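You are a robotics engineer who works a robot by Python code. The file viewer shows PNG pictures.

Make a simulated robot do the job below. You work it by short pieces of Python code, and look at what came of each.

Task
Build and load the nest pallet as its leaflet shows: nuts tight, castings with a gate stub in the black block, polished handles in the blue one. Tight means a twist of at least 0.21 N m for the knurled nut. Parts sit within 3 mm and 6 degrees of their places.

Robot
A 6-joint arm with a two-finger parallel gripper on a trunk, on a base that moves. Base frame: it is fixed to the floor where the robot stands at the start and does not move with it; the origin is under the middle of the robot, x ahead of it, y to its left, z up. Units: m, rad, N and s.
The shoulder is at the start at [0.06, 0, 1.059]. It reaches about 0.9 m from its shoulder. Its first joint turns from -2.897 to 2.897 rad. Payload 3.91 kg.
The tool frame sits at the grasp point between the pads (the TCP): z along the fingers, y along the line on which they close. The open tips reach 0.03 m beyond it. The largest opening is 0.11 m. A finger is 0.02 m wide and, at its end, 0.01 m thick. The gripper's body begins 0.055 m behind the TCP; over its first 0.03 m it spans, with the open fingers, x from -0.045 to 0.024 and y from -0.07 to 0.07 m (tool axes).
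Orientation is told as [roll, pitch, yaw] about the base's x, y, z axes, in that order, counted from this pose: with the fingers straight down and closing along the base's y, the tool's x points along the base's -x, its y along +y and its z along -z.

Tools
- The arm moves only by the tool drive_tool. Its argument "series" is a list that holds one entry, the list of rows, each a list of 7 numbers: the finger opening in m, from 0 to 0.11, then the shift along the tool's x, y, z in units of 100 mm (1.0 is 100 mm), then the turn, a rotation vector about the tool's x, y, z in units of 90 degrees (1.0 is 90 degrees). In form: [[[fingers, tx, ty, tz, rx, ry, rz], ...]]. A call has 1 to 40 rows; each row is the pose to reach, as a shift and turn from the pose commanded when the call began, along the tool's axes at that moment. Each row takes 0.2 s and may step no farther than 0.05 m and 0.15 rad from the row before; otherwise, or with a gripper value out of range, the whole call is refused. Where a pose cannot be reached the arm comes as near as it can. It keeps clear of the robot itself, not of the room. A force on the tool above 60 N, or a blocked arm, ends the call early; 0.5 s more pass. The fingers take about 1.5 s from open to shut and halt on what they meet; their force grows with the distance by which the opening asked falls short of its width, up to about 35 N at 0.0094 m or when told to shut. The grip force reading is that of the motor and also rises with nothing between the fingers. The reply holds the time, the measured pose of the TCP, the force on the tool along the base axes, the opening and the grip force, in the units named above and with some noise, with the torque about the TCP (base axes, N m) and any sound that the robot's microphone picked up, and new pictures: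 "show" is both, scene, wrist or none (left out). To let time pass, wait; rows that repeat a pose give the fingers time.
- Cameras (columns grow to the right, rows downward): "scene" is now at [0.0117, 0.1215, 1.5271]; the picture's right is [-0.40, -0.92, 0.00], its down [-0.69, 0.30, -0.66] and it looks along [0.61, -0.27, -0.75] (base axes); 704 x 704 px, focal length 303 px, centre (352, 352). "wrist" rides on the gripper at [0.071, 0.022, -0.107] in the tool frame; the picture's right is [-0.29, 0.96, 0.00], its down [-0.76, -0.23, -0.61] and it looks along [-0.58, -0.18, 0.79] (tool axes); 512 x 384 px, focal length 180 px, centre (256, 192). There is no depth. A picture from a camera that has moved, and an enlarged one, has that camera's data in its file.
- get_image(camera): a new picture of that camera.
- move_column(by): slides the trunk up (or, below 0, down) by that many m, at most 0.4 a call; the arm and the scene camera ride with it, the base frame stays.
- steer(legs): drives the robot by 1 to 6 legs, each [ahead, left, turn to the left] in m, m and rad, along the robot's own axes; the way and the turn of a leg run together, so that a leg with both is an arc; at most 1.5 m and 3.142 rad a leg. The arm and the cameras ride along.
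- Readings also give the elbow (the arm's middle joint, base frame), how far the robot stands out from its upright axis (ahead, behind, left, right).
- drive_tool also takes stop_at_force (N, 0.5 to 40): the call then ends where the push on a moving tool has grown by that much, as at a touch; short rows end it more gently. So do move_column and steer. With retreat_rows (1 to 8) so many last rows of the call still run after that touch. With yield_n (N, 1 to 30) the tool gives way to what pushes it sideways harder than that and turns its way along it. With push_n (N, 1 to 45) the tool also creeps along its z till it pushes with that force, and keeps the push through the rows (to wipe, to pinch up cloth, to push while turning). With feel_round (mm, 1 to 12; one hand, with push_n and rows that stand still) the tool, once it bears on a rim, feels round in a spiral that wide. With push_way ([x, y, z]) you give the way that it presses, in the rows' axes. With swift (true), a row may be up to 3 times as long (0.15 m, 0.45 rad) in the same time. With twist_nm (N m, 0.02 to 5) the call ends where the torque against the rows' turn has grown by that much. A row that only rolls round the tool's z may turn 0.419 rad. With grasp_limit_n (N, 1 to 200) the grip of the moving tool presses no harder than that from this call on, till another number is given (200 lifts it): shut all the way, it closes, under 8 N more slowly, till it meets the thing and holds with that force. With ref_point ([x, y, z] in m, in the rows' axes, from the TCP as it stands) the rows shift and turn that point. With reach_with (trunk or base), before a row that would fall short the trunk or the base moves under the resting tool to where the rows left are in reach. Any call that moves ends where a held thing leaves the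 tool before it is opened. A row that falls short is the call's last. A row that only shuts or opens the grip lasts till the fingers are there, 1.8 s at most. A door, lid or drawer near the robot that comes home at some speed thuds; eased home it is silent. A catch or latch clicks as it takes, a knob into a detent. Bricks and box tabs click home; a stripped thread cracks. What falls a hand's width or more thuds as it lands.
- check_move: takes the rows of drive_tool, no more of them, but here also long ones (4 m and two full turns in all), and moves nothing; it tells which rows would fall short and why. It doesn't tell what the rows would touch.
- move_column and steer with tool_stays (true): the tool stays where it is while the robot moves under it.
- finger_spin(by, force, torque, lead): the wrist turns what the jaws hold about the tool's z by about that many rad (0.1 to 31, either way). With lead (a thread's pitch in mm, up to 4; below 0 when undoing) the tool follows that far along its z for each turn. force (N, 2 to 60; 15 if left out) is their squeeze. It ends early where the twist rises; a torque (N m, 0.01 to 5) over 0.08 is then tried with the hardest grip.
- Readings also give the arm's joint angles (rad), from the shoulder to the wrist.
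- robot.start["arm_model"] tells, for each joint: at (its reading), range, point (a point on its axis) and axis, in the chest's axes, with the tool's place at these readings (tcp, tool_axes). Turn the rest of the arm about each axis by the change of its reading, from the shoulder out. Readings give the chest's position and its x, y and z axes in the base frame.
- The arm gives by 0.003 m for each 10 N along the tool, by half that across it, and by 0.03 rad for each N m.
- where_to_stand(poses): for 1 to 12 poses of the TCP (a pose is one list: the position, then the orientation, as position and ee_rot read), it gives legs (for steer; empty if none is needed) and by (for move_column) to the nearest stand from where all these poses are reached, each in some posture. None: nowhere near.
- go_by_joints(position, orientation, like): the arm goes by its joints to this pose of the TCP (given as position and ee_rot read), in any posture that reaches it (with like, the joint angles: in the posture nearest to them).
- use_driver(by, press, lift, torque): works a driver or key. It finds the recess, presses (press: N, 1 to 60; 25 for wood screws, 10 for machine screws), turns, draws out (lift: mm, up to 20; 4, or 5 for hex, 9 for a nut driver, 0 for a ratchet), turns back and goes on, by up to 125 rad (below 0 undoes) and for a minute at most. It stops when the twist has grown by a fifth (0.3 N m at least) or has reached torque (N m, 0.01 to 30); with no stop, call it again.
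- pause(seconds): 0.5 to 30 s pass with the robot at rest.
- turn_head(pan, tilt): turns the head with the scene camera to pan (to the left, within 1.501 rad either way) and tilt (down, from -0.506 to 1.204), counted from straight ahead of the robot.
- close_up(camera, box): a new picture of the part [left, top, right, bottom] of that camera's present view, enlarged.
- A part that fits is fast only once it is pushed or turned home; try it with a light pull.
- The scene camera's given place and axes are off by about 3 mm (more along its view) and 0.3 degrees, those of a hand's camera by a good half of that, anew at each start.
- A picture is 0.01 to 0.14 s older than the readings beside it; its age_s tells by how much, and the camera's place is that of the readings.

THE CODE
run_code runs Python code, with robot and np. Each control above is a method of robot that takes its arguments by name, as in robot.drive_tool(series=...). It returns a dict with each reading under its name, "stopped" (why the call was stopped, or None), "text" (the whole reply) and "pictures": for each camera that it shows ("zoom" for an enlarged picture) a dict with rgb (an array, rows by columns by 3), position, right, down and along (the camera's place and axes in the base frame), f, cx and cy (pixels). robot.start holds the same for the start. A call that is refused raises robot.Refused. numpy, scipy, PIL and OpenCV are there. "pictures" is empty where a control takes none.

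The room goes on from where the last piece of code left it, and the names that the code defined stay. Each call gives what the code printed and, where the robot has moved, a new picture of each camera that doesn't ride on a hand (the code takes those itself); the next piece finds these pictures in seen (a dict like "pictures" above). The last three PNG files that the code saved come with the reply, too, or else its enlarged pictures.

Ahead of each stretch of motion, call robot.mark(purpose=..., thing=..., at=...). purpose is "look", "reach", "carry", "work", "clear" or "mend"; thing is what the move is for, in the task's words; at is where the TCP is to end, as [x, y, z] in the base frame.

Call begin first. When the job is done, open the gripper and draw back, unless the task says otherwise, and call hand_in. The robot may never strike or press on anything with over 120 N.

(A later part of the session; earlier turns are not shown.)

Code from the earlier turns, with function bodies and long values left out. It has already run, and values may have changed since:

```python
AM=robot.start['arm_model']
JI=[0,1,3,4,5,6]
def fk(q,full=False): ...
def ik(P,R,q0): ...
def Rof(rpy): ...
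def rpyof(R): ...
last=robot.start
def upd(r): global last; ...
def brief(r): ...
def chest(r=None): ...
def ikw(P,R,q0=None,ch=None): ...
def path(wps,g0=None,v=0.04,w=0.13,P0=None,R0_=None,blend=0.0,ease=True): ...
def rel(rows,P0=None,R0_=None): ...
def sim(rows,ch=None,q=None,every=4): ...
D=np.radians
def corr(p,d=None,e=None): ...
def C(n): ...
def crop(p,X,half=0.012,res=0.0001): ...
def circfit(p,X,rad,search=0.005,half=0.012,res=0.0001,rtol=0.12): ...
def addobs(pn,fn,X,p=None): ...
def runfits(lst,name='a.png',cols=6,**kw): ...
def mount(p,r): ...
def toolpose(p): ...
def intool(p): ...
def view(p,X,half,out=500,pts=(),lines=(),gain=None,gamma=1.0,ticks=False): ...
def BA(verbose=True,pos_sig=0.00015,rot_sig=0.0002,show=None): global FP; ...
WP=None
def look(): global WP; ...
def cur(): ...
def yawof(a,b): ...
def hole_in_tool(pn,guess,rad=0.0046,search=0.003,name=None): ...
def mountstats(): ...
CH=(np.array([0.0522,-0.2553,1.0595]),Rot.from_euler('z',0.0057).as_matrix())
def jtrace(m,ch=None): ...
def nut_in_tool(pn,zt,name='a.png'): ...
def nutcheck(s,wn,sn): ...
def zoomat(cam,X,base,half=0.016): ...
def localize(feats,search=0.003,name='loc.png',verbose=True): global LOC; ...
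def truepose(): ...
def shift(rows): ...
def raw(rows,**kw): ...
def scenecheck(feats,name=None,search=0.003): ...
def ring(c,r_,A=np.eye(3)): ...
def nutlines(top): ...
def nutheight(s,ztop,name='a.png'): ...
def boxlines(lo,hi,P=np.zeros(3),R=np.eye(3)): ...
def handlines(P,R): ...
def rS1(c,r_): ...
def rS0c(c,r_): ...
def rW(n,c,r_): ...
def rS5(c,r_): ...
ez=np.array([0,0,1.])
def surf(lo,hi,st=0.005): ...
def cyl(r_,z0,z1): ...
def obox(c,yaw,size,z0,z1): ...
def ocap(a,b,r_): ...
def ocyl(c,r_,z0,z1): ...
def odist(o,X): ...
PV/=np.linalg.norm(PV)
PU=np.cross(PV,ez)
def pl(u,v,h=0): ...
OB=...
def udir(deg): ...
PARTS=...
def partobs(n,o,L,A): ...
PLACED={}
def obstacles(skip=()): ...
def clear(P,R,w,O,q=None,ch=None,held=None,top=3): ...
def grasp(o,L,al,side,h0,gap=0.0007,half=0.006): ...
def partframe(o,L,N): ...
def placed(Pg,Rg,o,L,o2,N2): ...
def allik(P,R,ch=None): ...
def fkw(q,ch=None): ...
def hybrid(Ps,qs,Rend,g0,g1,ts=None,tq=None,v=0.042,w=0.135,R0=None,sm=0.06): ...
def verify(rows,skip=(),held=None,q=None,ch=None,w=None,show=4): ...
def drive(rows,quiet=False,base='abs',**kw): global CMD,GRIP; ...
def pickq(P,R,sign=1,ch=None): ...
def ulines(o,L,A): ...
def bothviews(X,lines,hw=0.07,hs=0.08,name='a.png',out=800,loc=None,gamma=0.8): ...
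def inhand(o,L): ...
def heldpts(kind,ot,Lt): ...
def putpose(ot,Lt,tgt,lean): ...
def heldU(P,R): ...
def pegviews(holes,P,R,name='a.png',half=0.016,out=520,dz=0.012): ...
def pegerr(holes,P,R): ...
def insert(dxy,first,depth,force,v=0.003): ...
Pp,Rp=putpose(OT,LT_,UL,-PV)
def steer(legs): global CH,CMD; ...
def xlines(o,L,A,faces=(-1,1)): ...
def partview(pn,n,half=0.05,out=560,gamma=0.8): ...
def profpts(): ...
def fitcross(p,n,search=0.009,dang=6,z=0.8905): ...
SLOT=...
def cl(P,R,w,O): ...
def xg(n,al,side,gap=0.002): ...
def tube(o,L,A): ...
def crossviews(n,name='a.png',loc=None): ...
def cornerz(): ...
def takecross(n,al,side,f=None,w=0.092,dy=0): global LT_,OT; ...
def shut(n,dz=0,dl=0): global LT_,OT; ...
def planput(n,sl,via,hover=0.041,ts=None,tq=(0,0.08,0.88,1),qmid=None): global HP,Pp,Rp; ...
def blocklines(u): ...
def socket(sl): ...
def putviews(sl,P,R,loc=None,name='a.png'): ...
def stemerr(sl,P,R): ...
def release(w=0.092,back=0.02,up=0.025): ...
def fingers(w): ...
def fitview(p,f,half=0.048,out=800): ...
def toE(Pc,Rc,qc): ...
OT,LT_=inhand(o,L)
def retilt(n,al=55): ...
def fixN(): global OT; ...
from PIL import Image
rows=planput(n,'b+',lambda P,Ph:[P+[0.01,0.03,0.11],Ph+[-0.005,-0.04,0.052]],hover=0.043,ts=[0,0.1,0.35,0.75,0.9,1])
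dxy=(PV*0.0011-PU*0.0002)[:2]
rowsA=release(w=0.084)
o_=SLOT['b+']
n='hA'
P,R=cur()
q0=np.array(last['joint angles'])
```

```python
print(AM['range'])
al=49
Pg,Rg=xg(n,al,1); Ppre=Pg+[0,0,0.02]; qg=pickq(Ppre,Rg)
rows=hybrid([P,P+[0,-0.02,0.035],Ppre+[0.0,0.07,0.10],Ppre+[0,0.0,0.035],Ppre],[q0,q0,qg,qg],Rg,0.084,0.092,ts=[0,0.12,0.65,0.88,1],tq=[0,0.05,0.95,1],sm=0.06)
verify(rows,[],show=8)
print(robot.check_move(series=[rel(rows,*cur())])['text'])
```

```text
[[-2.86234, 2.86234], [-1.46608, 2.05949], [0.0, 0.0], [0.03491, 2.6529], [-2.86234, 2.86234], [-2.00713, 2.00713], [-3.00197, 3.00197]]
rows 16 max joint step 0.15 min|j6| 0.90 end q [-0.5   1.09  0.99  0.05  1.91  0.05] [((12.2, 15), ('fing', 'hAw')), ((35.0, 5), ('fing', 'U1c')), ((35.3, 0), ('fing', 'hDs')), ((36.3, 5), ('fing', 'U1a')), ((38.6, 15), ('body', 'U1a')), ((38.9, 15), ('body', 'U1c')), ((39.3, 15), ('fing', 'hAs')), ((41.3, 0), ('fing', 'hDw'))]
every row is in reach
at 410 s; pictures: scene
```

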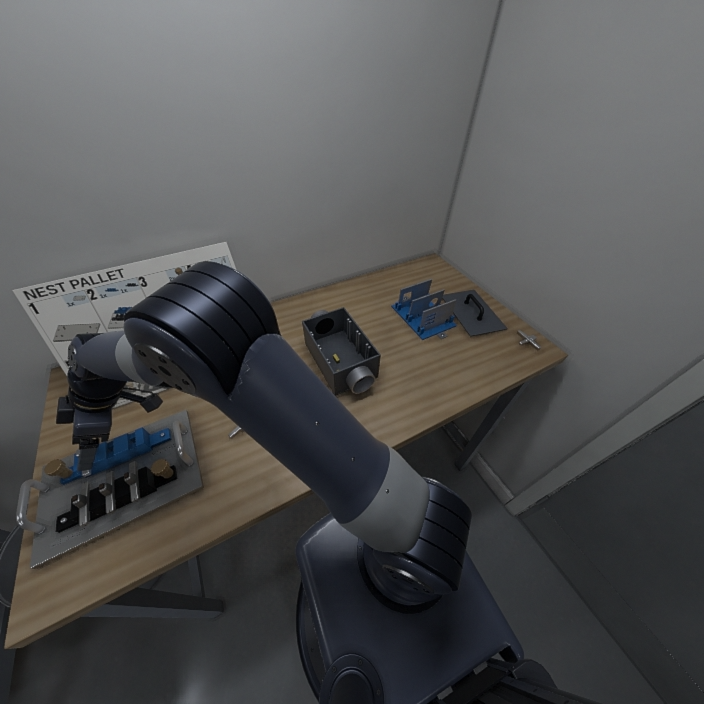

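```python
robot.mark(purpose='reach',thing='polished handle',at=Pg.tolist())
drive(rows)
zw=corr(zoomat('wrist',PARTS[n][0],WP,0.045)); f=fitcross(zw,n,search=0.003,dang=2)
print((f[0]-PARTS[n][0])*1000,np.degrees(np.arctan2(f[1][1],f[1][0])))
old=PARTS[n]; PARTS[n]=f; crossviews(n)
```

```text
{'stopped': None, 'time_s': 413.9, 'position': [0.5272, -0.1044, 0.9284], 'ee_rot': [-0.002, 0.854, 0.45], 'ft_force': [-0.5, 0.4, -0.9], 'torque': [-0.02, 0.0, -0.02], 'grip_width': 0.0923, 'gripper_force': 0.1, 'joint angles': [-0.504, 1.089, 0.0, 0.99, 0.044, 1.915, 0.054]}
  | joints allow a turn about the tool's z of: [2.967, -2.967]
  pose [ 0.5262 -0.103   0.9278] [-0.27 49.02 25.77] err mm [-0.68  0.22 -0.46] deg [-0.17 -0.06 -0.07]
[-1.5132  2.0654  0.    ] -153.36834502989262
at 414 s; pictures: scene, a.png
```

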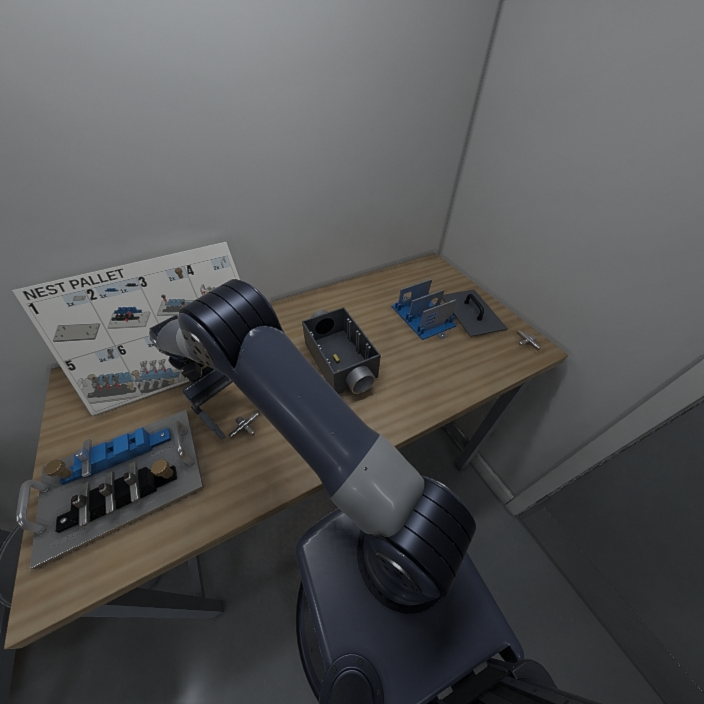

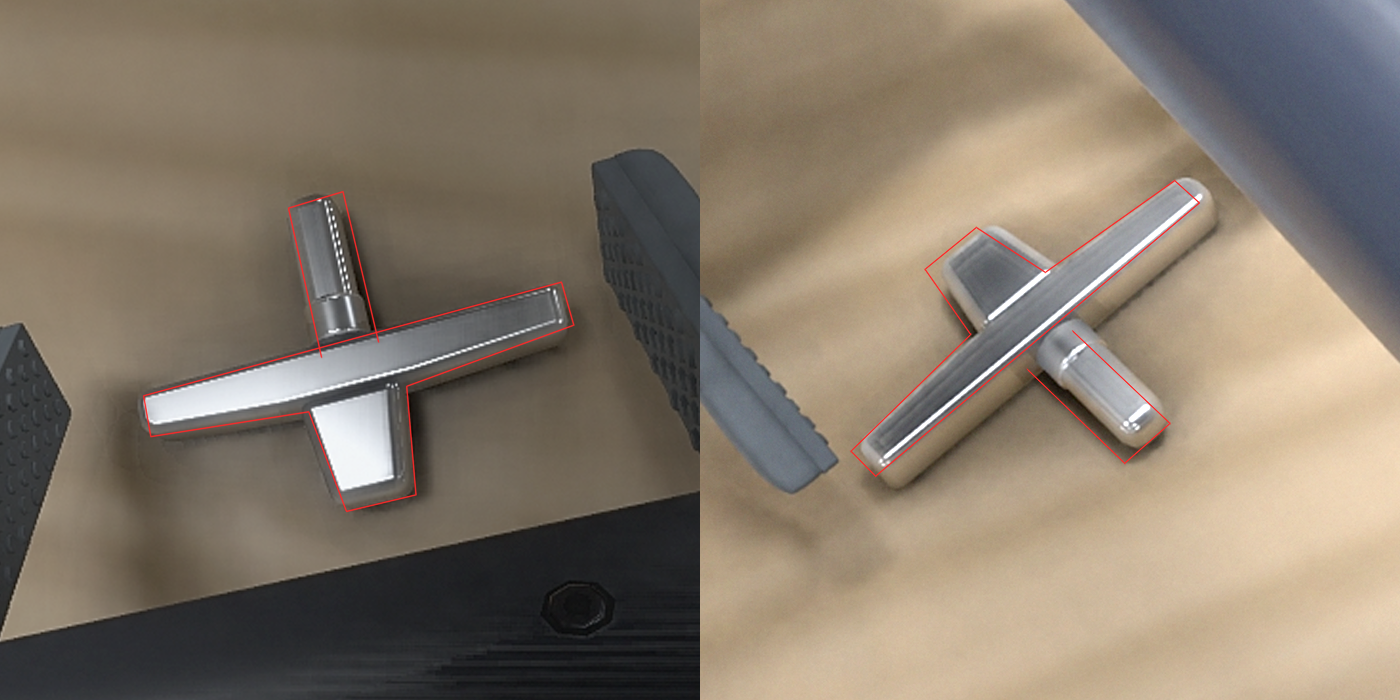

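```python
f=(0.7*f[0]+0.3*old[0],udir(-153.7))
takecross(n,al,1,f)
zw=corr(zoomat('wrist',PARTS[n][0],WP,0.045)); f2=fitcross(zw,n,search=0.003,dang=2)
print((f2[0]-PARTS[n][0])*1000,np.degrees(np.arctan2(f2[1][1],f2[1][0])))
crossviews(n)
```

```text
{'stopped': None, 'time_s': 415.1, 'position': [0.5269, -0.1031, 0.9086], 'ee_rot': [-0.004, 0.853, 0.452], 'ft_force': [-0.5, -0.9, -0.2], 'torque': [-0.03, -0.02, 0.01], 'grip_width': 0.0923, 'gripper_force': 0.1, 'joint angles': [-0.508, 1.122, 0.0, 0.99, 0.045, 1.881, 0.054]}
  | joints allow a turn about the tool's z of: [2.967, -2.967]
  pose [ 0.5265 -0.1028  0.9082] [-0.18 49.02 25.92] err mm [ 0.8  -1.12 -0.18] deg [-0.12 -0.03 -0.24]
corner [np.float64(0.8811), np.float64(0.8809)] part in grasp frame err mm [-1.4 -0.2 -0.2]
[ 0.7977 -0.3385  0.    ] -153.35942456028837
at 415 s; pictures: scene, a.png
```

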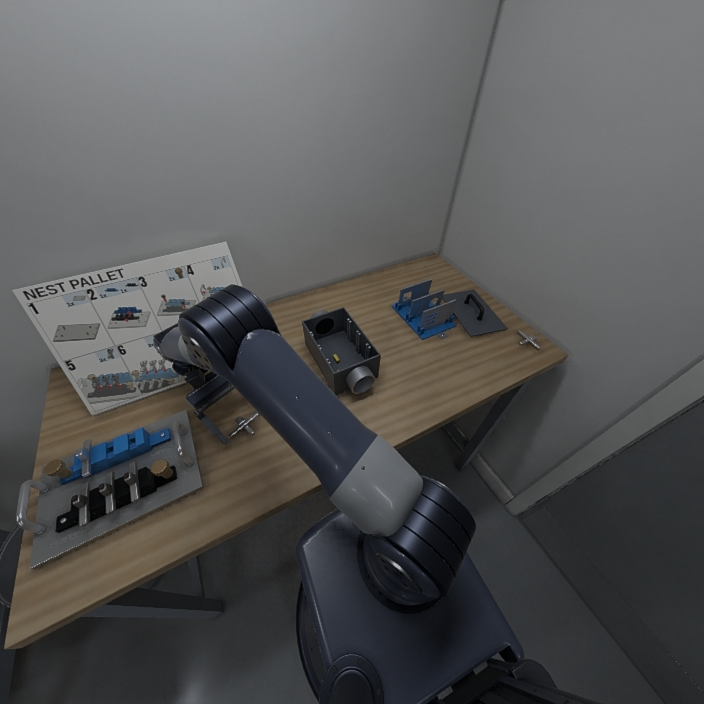

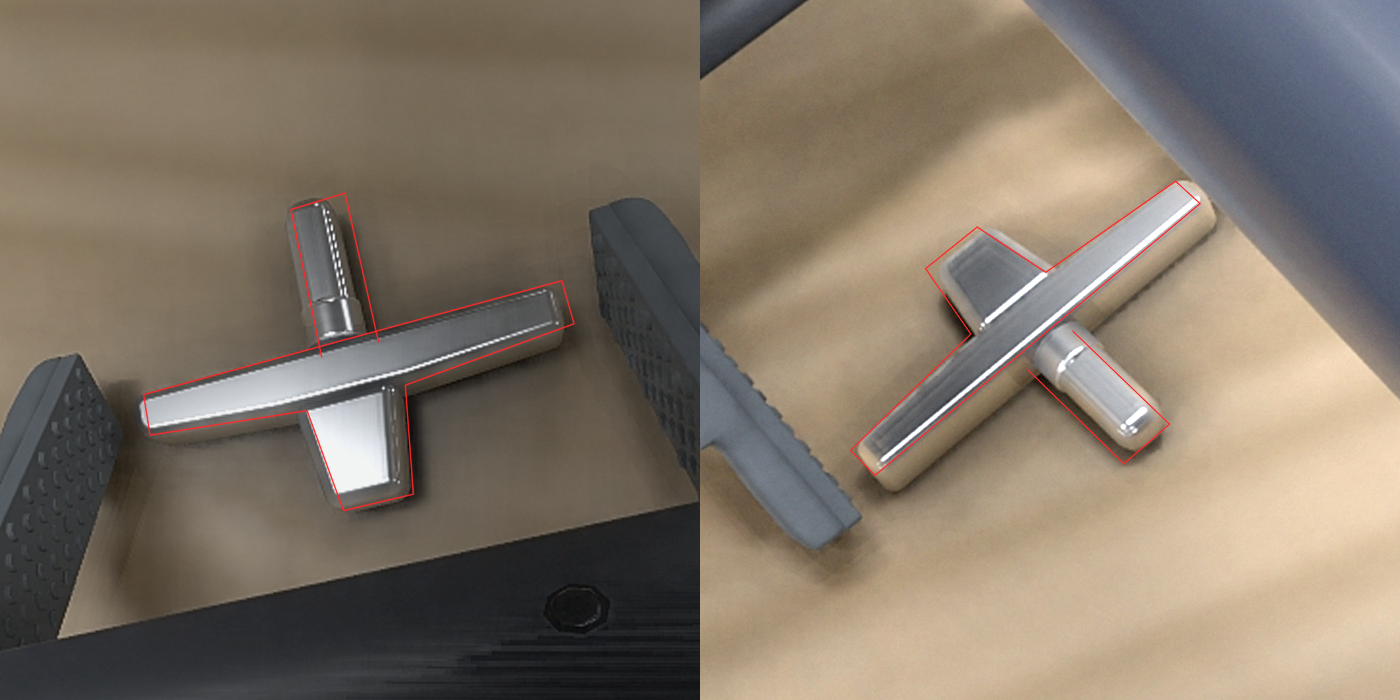

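```python
PARTS[n]=f2
shut(n); fixN(); print(OT,LT_)
rows=planput(n,'b0',lambda P,Ph:[P+[0.0,0.01,0.115],Ph+[-0.005,-0.04,0.055]],hover=0.043,ts=[0,0.1,0.38,0.75,0.9,1],tq=(0,0.04,0.88,1))
print(robot.check_move(series=[rel(rows,*cur())])['text'])
```

```text
{'stopped': None, 'time_s': 416.3, 'position': [0.5274, -0.1033, 0.9089], 'ee_rot': [-0.002, 0.851, 0.459], 'ft_force': [0.6, -0.1, -0.3], 'torque': [0.0, -0.03, 0.0], 'grip_width': 0.0793, 'gripper_force': 34.5, 'joint angles': [-0.508, 1.122, 0.0, 0.988, 0.04, 1.881, 0.047]}
  | mean force: [-0.08, -0.06, 0.28] | joints allow a turn about the tool's z of: [2.967, -2.967]
  pose [ 0.5265 -0.1021  0.9095] [-0.04 48.89 26.45] err mm [-0.07  0.66  1.28] deg [ 0.14 -0.08  0.43]
corner [np.float64(0.8823), np.float64(0.8822)]
wing offset in tool y 1.353537680538613
in hand [-0.0055  0.      0.031 ] [0.6575 0.     0.7534]
N fix 0
[-0.0055  0.      0.031 ] [0.6575 0.     0.7534]
rows 18 max joint step 0.15 min|j6| 0.81 end q [-0.65  0.77  1.34  0.87  0.81 -1.57] [((6.0, 17), ('held', 'blue')), ((14.5, 0), ('held', 'table')), ((26.0, 17), ('fing', 'hDw')), ((28.0, 16), ('held', 'hCs')), ((28.2, 17), ('held', 'hCw')), ((30.4, 10), ('held', 'U1c')), ((33.2, 17), ('fing', 'hEw'))]
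every row is in reach
at 416 s; pictures: scene, a.png
```

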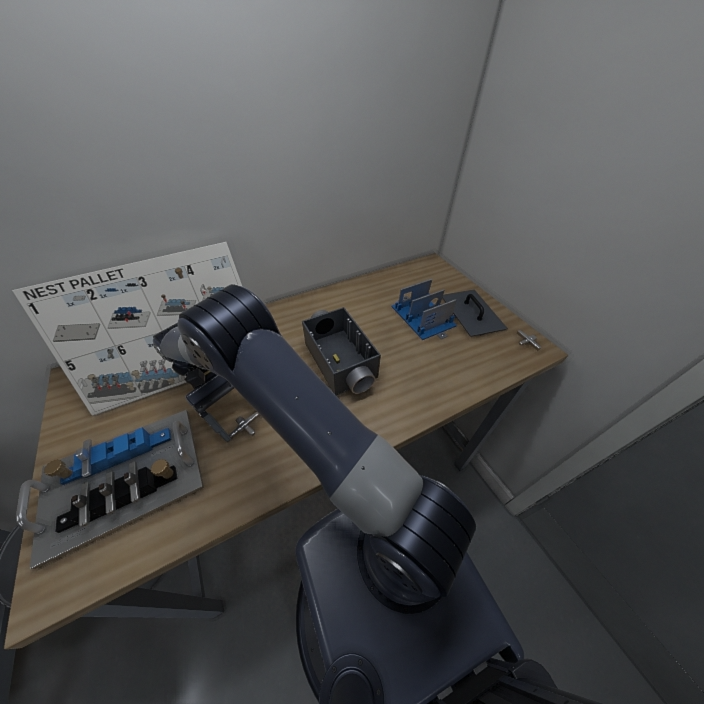

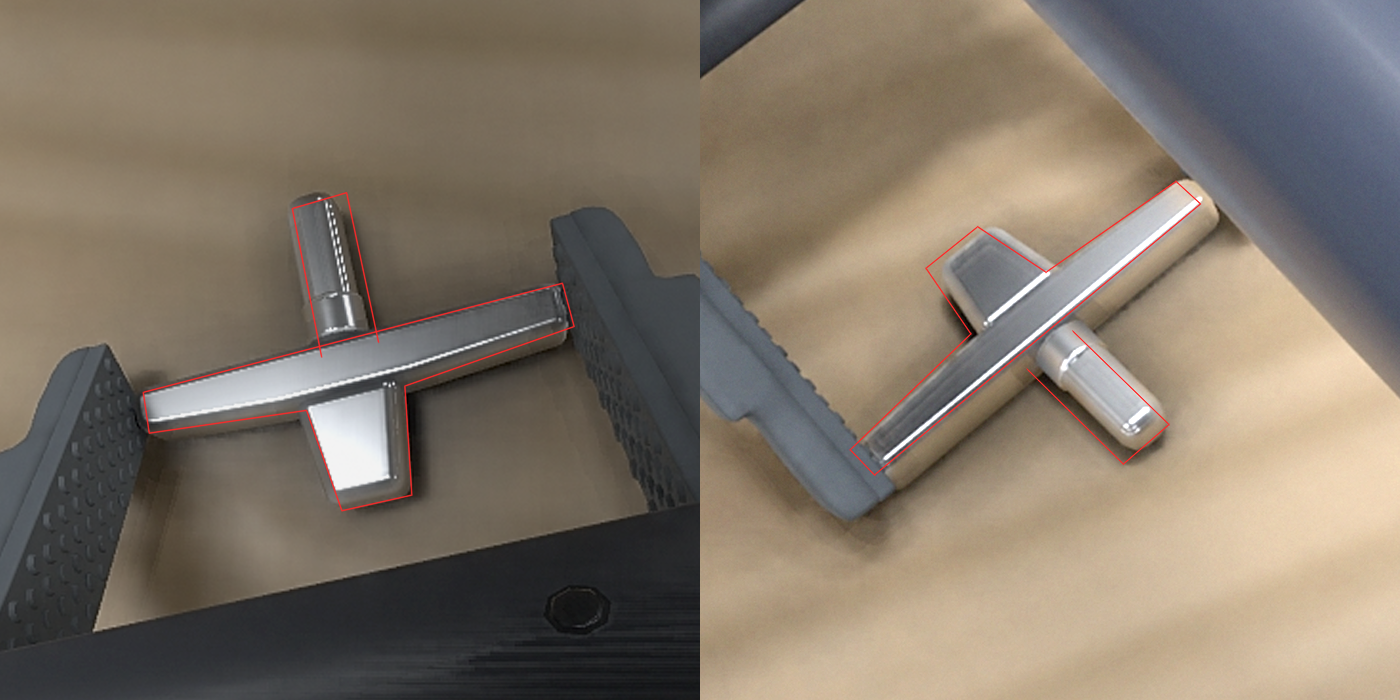

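```python
P,R=cur()
for dz in (0,-0.0007,-0.0014,-0.0021):
    z2=dict(zw:=corr(zoomat('wrist',PARTS[n][0],WP,0.045))); z2['position']=np.array(z2['position'])+[0,0,dz]
    ff=fitcross(z2,n,search=0.004,dang=3)
    print(dz,(R.T@(ff[0]-P-[0,0,dz])*1000).round(2),np.degrees(np.arctan2(ff[1][1],ff[1][0])).round(2))
```

```text
0 [-5.48  1.33 31.02] -153.91
-0.0007 [-5.1  1.4 30.4] -153.85
-0.0014 [-4.62  1.33 29.88] -153.35
-0.0021 [-4.23  1.37 29.26] -153.26
at 416 s; pictures: 790_zoom.png, 791_zoom.png, 792_zoom.png
```

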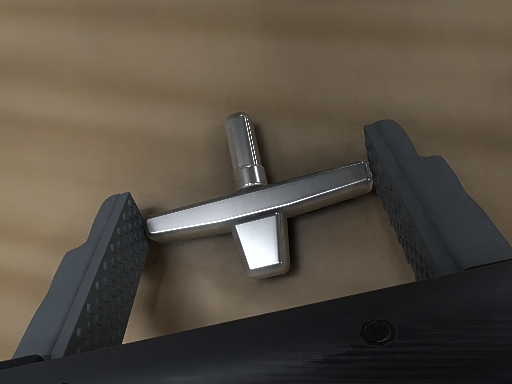

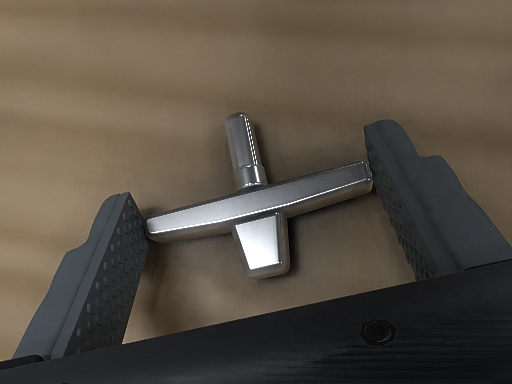

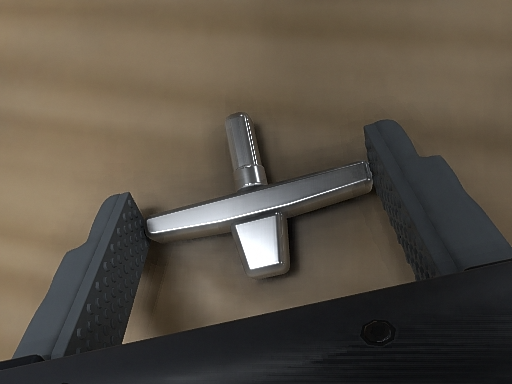

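```python
OT=np.array([-0.0050,0,0.0303])
rows=planput(n,'b0',lambda P,Ph:[P+[0.0,0.01,0.115],Ph+[-0.005,-0.04,0.055]],hover=0.043,ts=[0,0.1,0.38,0.75,0.9,1],tq=(0,0.04,0.88,1))
robot.mark(purpose='carry',thing='polished handle into the blue block',at=Pp.tolist())
drive(rows)
P,R=cur(); stemerr('b0',P,R); putviews('b0',P,R)
```

```text
rows 18 max joint step 0.15 min|j6| 0.81 end q [-0.65  0.77  1.34  0.87  0.81 -1.56] [((6.0, 17), ('held', 'blue')), ((15.3, 0), ('held', 'table')), ((25.6, 17), ('fing', 'hDw')), ((28.0, 16), ('held', 'hCs')), ((28.2, 17), ('held', 'hCw')), ((30.8, 10), ('held', 'U1c')), ((33.3, 17), ('fing', 'blue'))]
{'stopped': None, 'time_s': 420.3, 'position': [0.5413, 0.1194, 0.9895], 'ee_rot': [0.003, -0.716, 1.662], 'ft_force': [0.0, 1.2, -0.8], 'torque': [0.0, 0.01, 0.01], 'grip_width': 0.0793, 'gripper_force': 34.8, 'joint angles': [-0.651, 0.768, 0.0, 1.337, 0.867, 0.817, -1.552]}
  | joints allow a turn about the tool's z of: [4.538, -1.396]
  pose [0.5398 0.1199 0.989 ] [  0.16 -40.99  95.3 ] err mm [-0.61  1.19  0.45] deg [-0.14  0.11  0.07]
  tip-socket (u,v,z) [-0.64  1.13 12.4 ] base [-0.57  1.19 43.4 ] wing yaw 0.07 roll -0.12
at 420 s; pictures: scene, a.png
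```

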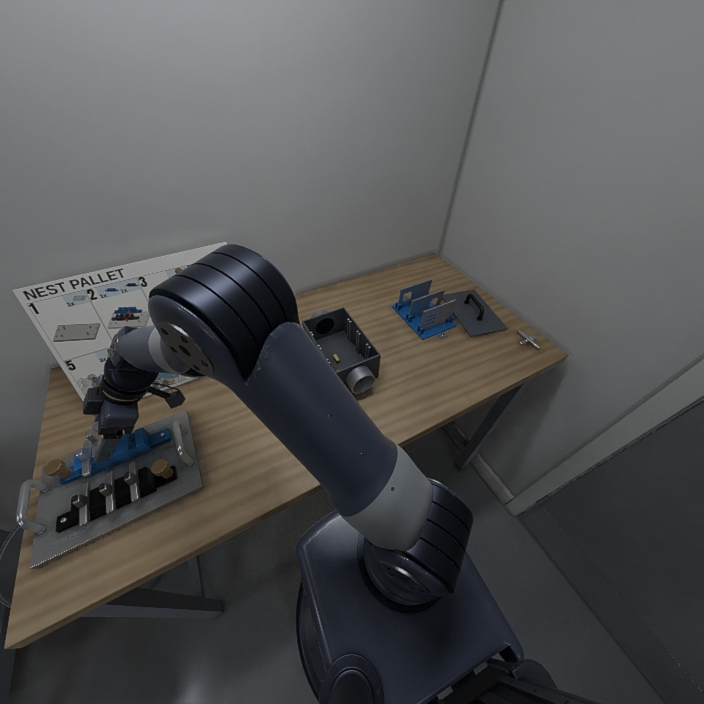

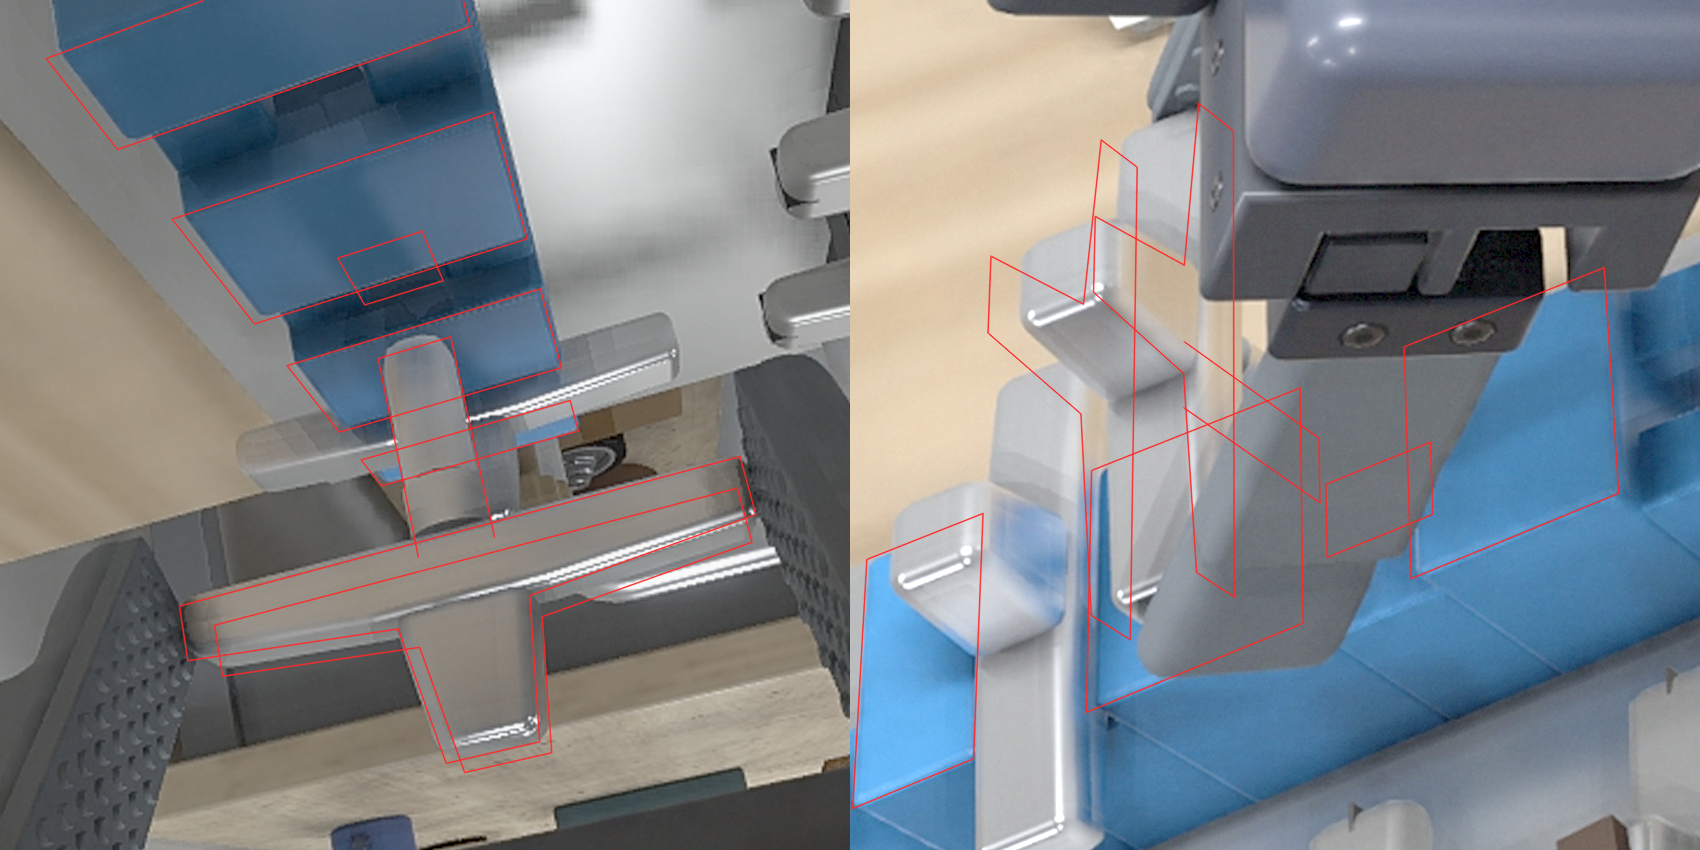

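```python
dxy=(PV*0.0004)[:2]
insert(dxy,0.006,0.049,5,v=0.005)
P,R=cur(); stemerr('b0',P,R); putviews('b0',P,R)
```

```text
{'stopped': "stopped in row 11: the force on the tool changed by as much as was asked; the commanded pose now lies on the row's line, as far along as the tool got", 'time_s': 423.2, 'position': [0.541, 0.1192, 0.9472], 'ee_rot': [-0.004, -0.722, 1.667], 'ft_force': [1.0, 1.1, 1.0], 'torque': [0.04, -0.02, 0.04], 'grip_width': 0.0793, 'gripper_force': 34.6, 'joint angles': [-0.649, 0.841, 0.0, 1.361, 0.953, 0.754, -1.672]}
  | joints allow a turn about the tool's z of: [4.538, -1.222]
  pose [0.5404 0.119  0.9456] [ -0.11 -41.35  95.49] err mm [ 0.61 -1.27  5.66] deg [ 0.38 -0.17  0.01]
  tip-socket (u,v,z) [  0.02   0.52 -30.78] base [-0.02  0.4   0.22] wing yaw 0.08 roll 0.08
at 423 s; pictures: scene, a.png
```

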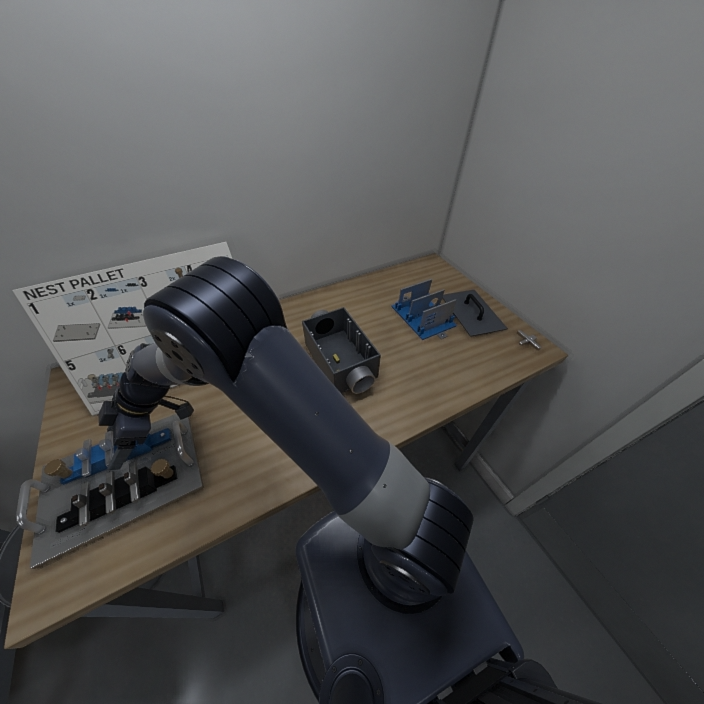

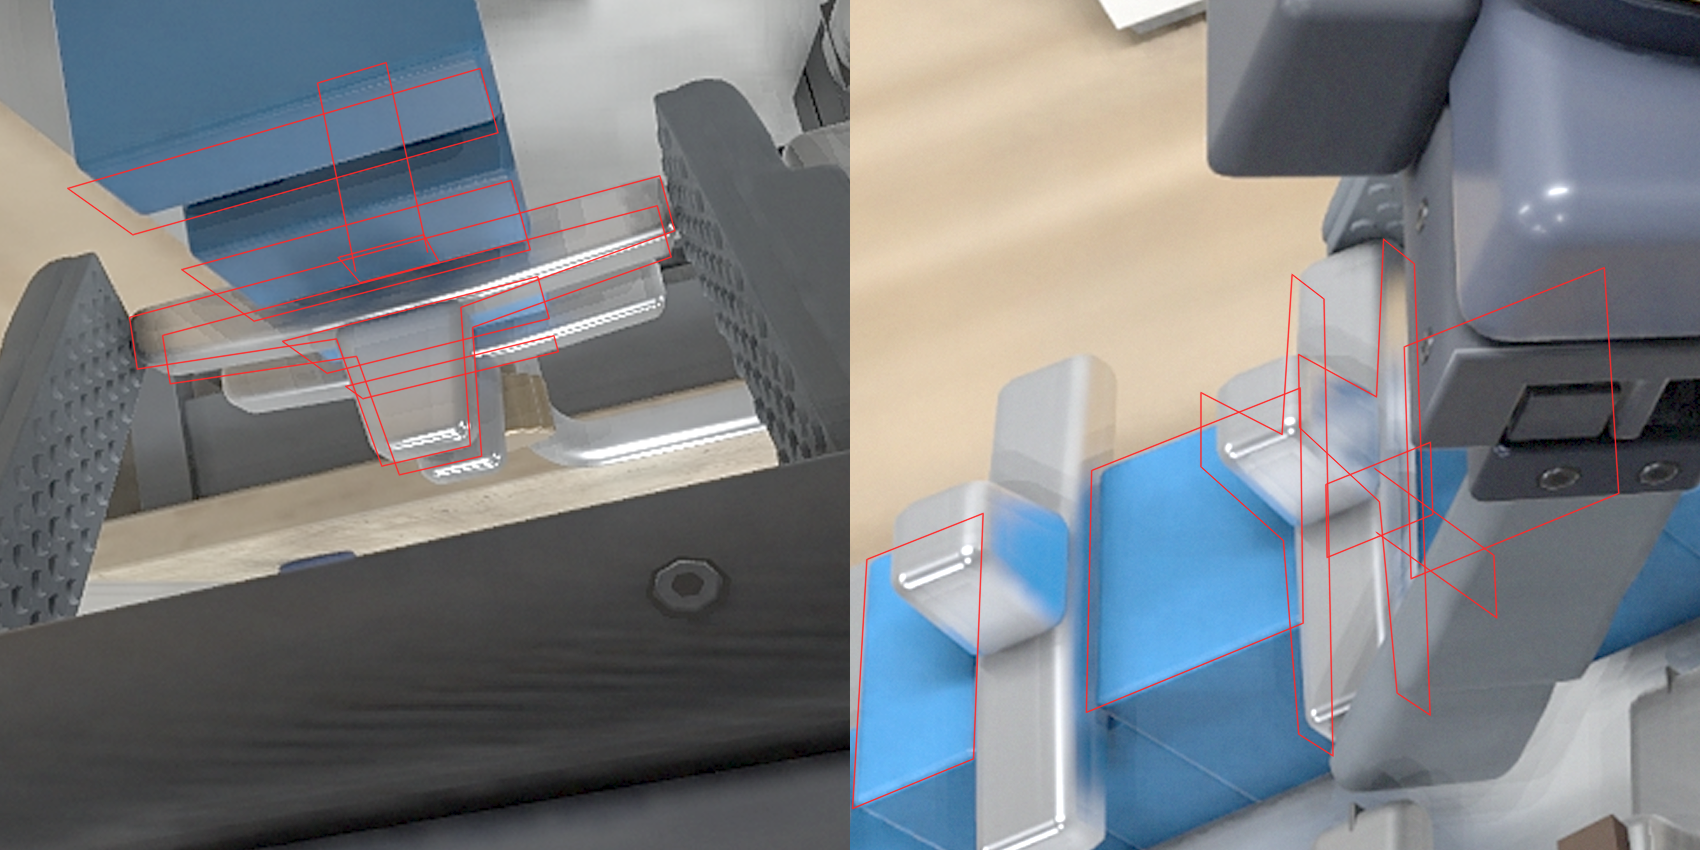

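```python
PLACED['hA']=SLOT['b0']; PARTS.pop('hA')
rowsA=release(w=0.084,back=0.012,up=0.035); verify(rowsA,['hA'])
robot.mark(purpose='clear',thing='polished handle in the blue block',at=rowsA[-1][0].tolist())
drive(rowsA,base='rel')
print(OB.keys()); print(CH)
for k in OB: print(k,OB[k])
n='hX'
z=zoomat('scene',PARTS[n][0],robot.get_image(camera='scene')['pictures']['scene'],0.13)
Image.fromarray(z['rgb']).save('a.png')
```

```text
rows 4 max joint step 0.03 min|j6| 0.75 end q [-0.63  0.76  1.36  0.89  0.82 -1.59] [((2.5, 0), ('fing', 'hDw')), ((4.0, 0), ('fing', 'hEw')), ((16.5, 0), ('fing', 'black')), ((21.1, 0), ('cam', 'U1c'))]
{'stopped': None, 'time_s': 424.8, 'position': [0.5415, 0.1103, 0.991], 'ee_rot': [-0.004, -0.721, 1.667], 'ft_force': [0.0, -1.5, -0.5], 'torque': [0.01, 0.01, -0.01], 'grip_width': 0.0841, 'gripper_force': 0.1, 'joint angles': [-0.635, 0.756, 0.0, 1.356, 0.88, 0.817, -1.58]}
  | joints allow a turn about the tool's z of: [4.538, -1.396]
  pose [0.5407 0.1116 0.9893] [ -0.09 -41.26  95.34] err mm [-0.44  0.42 -0.31] deg [-0.09  0.01 -0.14]
dict_keys(['table', 'box', 'pipe', 'pipeN', 'pipeF', 'rackbase', 'rack', 'lid', 'lidhandle', 'wall', 'leaflet', 'plate', 'blue', 'black', 'nut1', 'nut2'])
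(array([ 0.0931, -0.323 ,  1.0595]), array([[ 1.    , -0.0066,  0.    ],
       [ 0.0066,  1.    ,  0.    ],
       [ 0.    ,  0.    ,  1.    ]]))
table ('box', array([ 0.635, -0.33 ,  0.864]), array([[ 0.9973, -0.0732,  0.    ],
       [ 0.0732,  0.9973,  0.    ],
       [ 0.    ,  0.    ,  1.    ]]), array([0.3  , 0.635, 0.015]))
box ('box', array([ 0.608, -0.384,  0.928]), array([[ 0.9979, -0.0645,  0.    ],
       [ 0.0645,  0.9979,  0.    ],
       [ 0.    ,  0.    ,  1.    ]]), array([0.1   , 0.0625, 0.049 ]))
pipe ('cap', array([ 0.5  , -0.392,  0.928]), array([ 0.716, -0.378,  0.928]), 0.034)
pipeN ('box', array([ 0.492, -0.392,  0.928]), array([[ 0.9979, -0.0645,  0.    ],
       [ 0.0645,  0.9979,  0.    ],
       [ 0.    ,  0.    ,  1.    ]]), array([0.02 , 0.032, 0.032]))
pipeF ('box', array([ 0.725, -0.377,  0.928]), array([[ 0.9979, -0.0645,  0.    ],
       [ 0.0645,  0.9979,  0.    ],
       [ 0.    ,  0.    ,  1.    ]]), array([0.02 , 0.032, 0.032]))
rackbase ('box', array([ 0.68  , -0.697 ,  0.8895]), array([[ 0.9972, -0.075 ,  0.    ],
       [ 0.075 ,  0.9972,  0.    ],
       [ 0.    ,  0.    ,  1.    ]]), array([0.086 , 0.0665, 0.0105]))
rack ('box', array([ 0.672 , -0.697 ,  0.9245]), array([[ 0.9972, -0.075 ,  0.    ],
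       [ 0.075 ,  0.9972,  0.    ],
       [ 0.    ,  0.    ,  1.    ]]), array([0.0625, 0.0625, 0.0455]))
lid ('box', array([ 0.632 , -0.852 ,  0.8845]), array([[ 0.9903,  0.1392,  0.    ],
       [-0.1392,  0.9903, -0.    ],
       [-0.    ,  0.    ,  1.    ]]), array([0.1   , 0.063 , 0.0055]))
lidhandle ('box', array([ 0.632, -0.852,  0.912]), array([[ 0.9903,  0.1392,  0.    ],
       [-0.1392,  0.9903, -0.    ],
       [-0.    ,  0.    ,  1.    ]]), array([0.05 , 0.008, 0.033]))
wall ('box', array([ 0.45, -1.12,  1.25]), array([[ 0.9973, -0.0732,  0.    ],
       [ 0.0732,  0.9973,  0.    ],
       [ 0.    ,  0.    ,  1.    ]]), array([1.5 , 0.1 , 1.25]))
leaflet ('box', array([0.772, 0.009, 1.011]), array([[ 0.0606,  0.5109, -0.8575],
       [-0.9982,  0.031 , -0.0521],
       [ 0.    ,  0.8591,  0.5118]]), array([0.212, 0.156, 0.003]))
plate ('box', array([0.4914, 0.1379, 0.8863]), array([[ 0.9957, -0.0931,  0.    ],
       [ 0.0931,  0.9957,  0.    ],
       [ 0.    ,  0.    ,  1.    ]]), array([0.0985, 0.14  , 0.0073]))
blue ('box', array([0.5382, 0.1423, 0.9128]), array([[ 0.9957, -0.0931,  0.    ],
       [ 0.0931,  0.9957,  0.    ],
       [ 0.    ,  0.    ,  1.    ]]), array([0.02  , 0.061 , 0.0192]))
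black ('box', array([0.4446, 0.1336, 0.9128]), array([[ 0.9957, -0.0931,  0.    ],
       [ 0.0931,  0.9957,  0.    ],
       [ 0.    ,  0.    ,  1.    ]]), array([0.02  , 0.061 , 0.0192]))
nut1 ('cyl', array([0.5301, 0.2298]), 0.014, 0.8936, 0.945)
nut2 ('cyl', array([0.4529, 0.0461]), 0.014, 0.8936, 0.945)
at 425 s; pictures: scene, a.png
```

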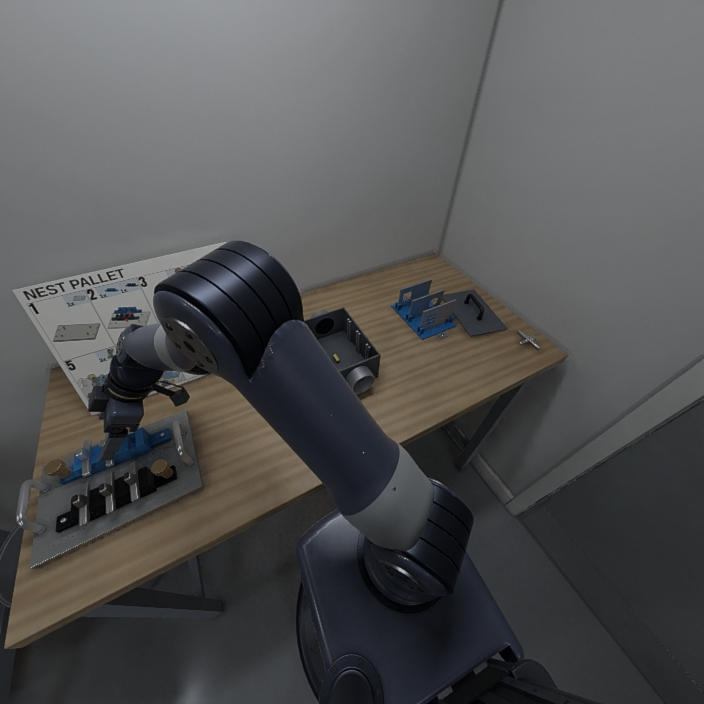

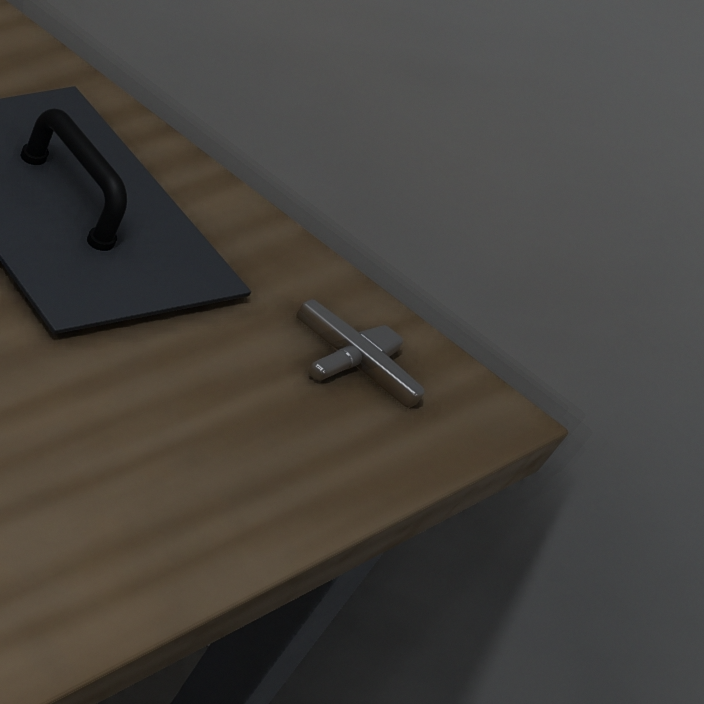

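```python
base=robot.get_image(camera='scene')['pictures']['scene']
zs=corr(zoomat('scene',PARTS[n][0],base,0.05)); f=fitcross(zs,n,search=0.004,dang=3); print((f[0]-PARTS[n][0])*1000,np.degrees(np.arctan2(f[1][1],f[1][0])))
P,R=cur(); q0=np.array(last['joint angles'])
o,L=PARTS[n]
Pg,Rg=grasp(o,L,0,1,0.014,gap=0.003)
for dy in (-0.06,-0.07,-0.08,-0.09):
    ch=(CH[0]+[0,dy,0],CH[1])
    print(dy,[np.round(q,2) for q in allik(Pg,Rg,ch)],[np.round(q,2) for q in allik(Pg+[0,0,0.06],Rg,ch)])
    print('   steer clearance',min(cl(P+[0,t*dy,0],R,0.084,obstacles())[0] for t in np.linspace(0,1,8)))
ch=(CH[0]+[0,-0.07,0],CH[1])
qX=pickq(Pg,Rg,ch=ch); print([(float(a),b,c) for a,b,c in clear(Pg,Rg,0.088,obstacles([n]),qX,ch,top=6)])
Pg55,Rg55=xg(n,55,1); ot=Rg55.T@(o-Pg55); Lt=Rg55.T@L
Pq,Rq=putpose(ot,Lt,SLOT['b-'],PV); qI=pickq(Pq,Rq,ch=ch); print('ins',qI.round(2),[(float(a),b,c) for a,b,c in clear(Pq,Rq,0.083,obstacles([n]),qI,ch,top=8)])
res=[]
O=obstacles([n])
for x in (0.40,0.44,0.48):
  for y in (-0.62,-0.56,-0.25,-0.2,-0.15):
    for a in (150,165,180,195,210,225,240):
        oo=np.array([x,y,0.885]); LL=udir(a)
        P1,R1=grasp(oo,LL,0,1,0.014,gap=0.003); P2,R2=grasp(oo,LL,D(55),1,0.003,gap=0.002)
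        q1,e1=ikw(P1,R1,np.array([np.arctan2(y-ch[0][1],x-ch[0][0])*-1,0.6,0,1.8,0,0.7,0]),ch)
        q2,e2=ikw(P2,R2,q1,ch)
        if e1>5e-4 or e2>5e-4 or abs(q2[5])>1.85 or q1[5]<0.3: continue
        c=min(clear(P1,R1,0.094,O,q1,ch,top=1)[0],clear(P2,R2,0.094,O,q2,ch,top=1)[0])
        cost=np.abs(q1-qX).max()+np.abs(q2-q1).max()+np.abs(qI-q2).max()
        if c[0]>19: res.append((round(cost,2),x,y,a,float(c[0]),c[1:],q1[JI].round(2).tolist(),q2[JI].round(2).tolist()))
for r_ in sorted(res)[:14]: print(r_)
```

```text
[-0.014  -0.0367  0.    ] 93.30820412653607
-0.06 [array([1.05, 1.09, 0.  , 0.81, 0.  , 1.24, 0.47])] [array([1.05, 1.02, 0.  , 0.76, 0.  , 1.36, 0.47])]
   steer clearance (25.2, 'fing', 'hEw')
-0.07 [array([1.04, 1.07, 0.  , 0.86, 0.  , 1.22, 0.48])] [array([1.04, 0.99, 0.  , 0.81, 0.  , 1.34, 0.48])]
   steer clearance (25.2, 'fing', 'hEw')
-0.08 [array([1.03, 1.04, 0.  , 0.91, 0.  , 1.19, 0.49])] [array([1.03, 0.97, 0.  , 0.86, 0.  , 1.32, 0.49])]
   steer clearance (25.2, 'fing', 'hEw')
-0.09 [array([1.02, 1.02, 0.  , 0.95, 0.  , 1.17, 0.5 ])] [array([1.02, 0.94, 0.  , 0.91, 0.  , 1.29, 0.5 ])]
   steer clearance (19.9, 'fing', 'U1c')
[(6.7, 'fing', 'lid'), (47.3, 'fore', 'wall'), (52.3, 'wrist', 'wall'), (56.9, 'lump', 'wall'), (76.1, 'fing', 'lidhandle'), (76.4, 'body', 'lidhandle')]
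ins [-0.72  0.89  0.    1.22  0.72  0.78 -1.39] [(3.0, 'fing', 'hEw'), (17.0, 'fing', 'black'), (21.5, 'fing', 'blue'), (23.2, 'fing', 'plate'), (25.1, 'fing', 'nut2'), (29.0, 'fing', 'hEs'), (30.1, 'fing', 'hAw'), (30.1, 'fing', 'hDw')]
(np.float64(3.2), 0.48, -0.56, 180, 22.1, ('lump', 'table'), [0.47, 0.55, 1.85, 0.0, 0.74, -0.47], [0.32, 1.07, 1.2, -0.26, 1.8, -0.25])
(np.float64(3.28), 0.44, -0.56, 180, 22.1, ('lump', 'table'), [0.53, 0.49, 1.96, 0.0, 0.69, -0.52], [0.34, 1.0, 1.36, -0.28, 1.71, -0.24])
(np.float64(3.3), 0.48, -0.56, 195, 22.1, ('lump', 'table'), [0.47, 0.55, 1.85, 0.0, 0.74, -0.73], [0.23, 1.03, 1.28, -0.4, 1.72, -0.36])
(np.float64(3.32), 0.44, -0.56, 195, 22.1, ('lump', 'table'), [0.53, 0.49, 1.96, 0.0, 0.69, -0.78], [0.25, 0.96, 1.44, -0.41, 1.63, -0.33])
(np.float64(3.35), 0.4, -0.56, 180, 22.1, ('lump', 'table'), [0.59, 0.43, 2.07, 0.0, 0.65, -0.59], [0.37, 0.93, 1.51, -0.3, 1.62, -0.23])
(np.float64(3.37), 0.4, -0.56, 195, 22.1, ('lump', 'table'), [0.59, 0.43, 2.07, 0.0, 0.64, -0.85], [0.27, 0.9, 1.59, -0.43, 1.54, -0.31])
(np.float64(3.55), 0.48, -0.25, 240, 22.1, ('lump', 'table'), [-0.41, 0.53, 1.88, -0.0, 0.73, -0.63], [-0.62, 1.02, 1.29, -0.34, 1.73, -0.31])
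(np.float64(3.57), 0.4, -0.62, 195, 22.1, ('lump', 'table'), [0.74, 0.49, 1.95, 0.0, 0.69, -1.0], [0.4, 0.93, 1.52, -0.52, 1.55, -0.4])
(np.float64(3.64), 0.44, -0.25, 240, 22.1, ('lump', 'table'), [-0.46, 0.47, 2.0, -0.0, 0.67, -0.58], [-0.67, 0.97, 1.42, -0.3, 1.67, -0.25])
(np.float64(3.73), 0.48, -0.25, 225, 22.1, ('lump', 'table'), [-0.41, 0.53, 1.88, -0.0, 0.73, -0.37], [-0.53, 1.06, 1.22, -0.21, 1.8, -0.19])
(np.float64(3.75), 0.4, -0.25, 240, 22.1, ('lump', 'table'), [-0.52, 0.4, 2.11, -0.0, 0.63, -0.52], [-0.73, 0.92, 1.54, -0.26, 1.61, -0.2])
(np.float64(3.75), 0.48, -0.2, 240, 22.1, ('lump', 'table'), [-0.53, 0.58, 1.81, -0.0, 0.76, -0.51], [-0.7, 1.08, 1.16, -0.29, 1.82, -0.28])
(np.float64(3.78), 0.44, -0.62, 210, 22.1, ('lump', 'table'), [0.67, 0.55, 1.86, 0.0, 0.74, -1.18], [0.29, 0.94, 1.5, -0.64, 1.5, -0.49])
(np.float64(3.8), 0.44, -0.25, 225, 22.1, ('lump', 'table'), [-0.46, 0.47, 2.0, -0.0, 0.68, -0.32], [-0.58, 0.99, 1.37, -0.17, 1.73, -0.14])
at 425 s; pictures: 811_zoom.png
```

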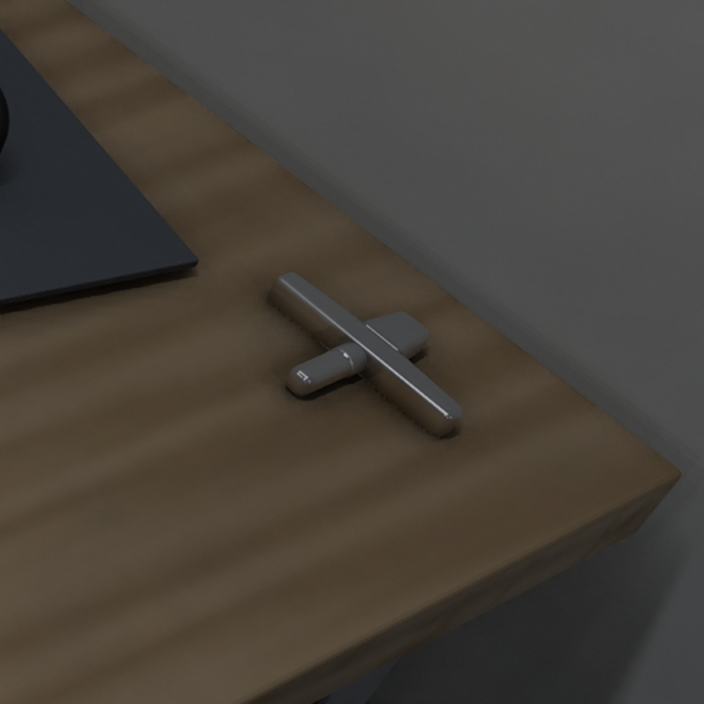

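```python
for dy in (0,-0.02,-0.04):
    ch=(CH[0]+[0,dy,0],CH[1])
    for dz in (0,0.03,0.06,0.1):
        qq,e=ikw(Pg+[0,0,dz],Rg,qX,ch); print(dy,dz,qq[JI].round(2),round(e,4),[(float(a),b,c) for a,b,c in clear(Pg+[0,0,dz],Rg,0.088,obstacles([n]),qq,ch,top=3)])
for dz in (0,0.03,0.06):
    print(robot.check_move(series=[rel([(P+[0,-0.3,0.1],R,0.09),(Pg+[0,0.2,0.12],Rg,0.09),(Pg+[0,0,dz],Rg,0.09)],*cur())])['text'])
```

```text
0 0 [1.09 1.29 0.42 0.   1.44 0.43] 0.0 [(6.7, 'fing', 'lid'), (47.3, 'fore', 'wall'), (52.3, 'wrist', 'wall')]
0 0.03 [1.09 1.26 0.38 0.   1.5  0.43] 0.0 [(23.0, 'fing', 'lid'), (47.3, 'fore', 'wall'), (52.3, 'wrist', 'wall')]
0 0.06 [1.09 1.24 0.34 0.   1.57 0.43] 0.0 [(47.3, 'fore', 'wall'), (52.3, 'wrist', 'wall'), (52.4, 'fing', 'lid')]
0 0.1 [1.09 1.23 0.23 0.   1.68 0.43] 0.0 [(47.3, 'fore', 'wall'), (52.3, 'wrist', 'wall'), (56.9, 'lump', 'wall')]
-0.02 0 [1.08 1.21 0.57 0.   1.36 0.44] 0.0 [(6.7, 'fing', 'lid'), (47.3, 'fore', 'wall'), (52.3, 'wrist', 'wall')]
-0.02 0.03 [1.08 1.18 0.54 0.   1.42 0.44] 0.0 [(23.0, 'fing', 'lid'), (47.3, 'fore', 'wall'), (52.3, 'wrist', 'wall')]
-0.02 0.06 [1.08 1.15 0.51 0.   1.49 0.44] 0.0 [(47.3, 'fore', 'wall'), (52.3, 'wrist', 'wall'), (52.4, 'fing', 'lid')]
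-0.02 0.1 [1.08 1.13 0.43 0.   1.58 0.44] 0.0 [(47.3, 'fore', 'wall'), (52.3, 'wrist', 'wall'), (56.9, 'lump', 'wall')]
-0.04 0 [1.07 1.15 0.7  0.   1.3  0.46] 0.0 [(6.7, 'fing', 'lid'), (47.3, 'fore', 'wall'), (52.3, 'wrist', 'wall')]
-0.04 0.03 [1.07 1.11 0.67 0.   1.36 0.46] 0.0 [(23.0, 'fing', 'lid'), (47.3, 'fore', 'wall'), (52.3, 'wrist', 'wall')]
-0.04 0.06 [1.07 1.08 0.64 0.   1.42 0.46] 0.0 [(47.3, 'fore', 'wall'), (52.3, 'wrist', 'wall'), (52.4, 'fing', 'lid')]
-0.04 0.1 [1.07 1.05 0.58 0.   1.51 0.46] 0.0 [(47.3, 'fore', 'wall'), (52.3, 'wrist', 'wall'), (56.9, 'lump', 'wall')]
would fall short: row 2, 3 (row 2: joint 6 at its end (1 is at the shoulder); short by 0.371 m and 2.164 rad; another posture of the arm reaches the last pose; with reach_with the robot looks for a place from which the rows are in reach)
would fall short: row 2, 3 (row 2: joint 6 at its end (1 is at the shoulder); short by 0.371 m and 2.164 rad; another posture of the arm reaches the last pose; with reach_with the robot looks for a place from which the rows are in reach)
would fall short: row 2, 3 (row 2: joint 6 at its end (1 is at the shoulder); short by 0.371 m and 2.164 rad; another posture of the arm reaches the last pose; with reach_with the robot looks for a place from which the rows are in reach)
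at 425 s; pictures: scene
```

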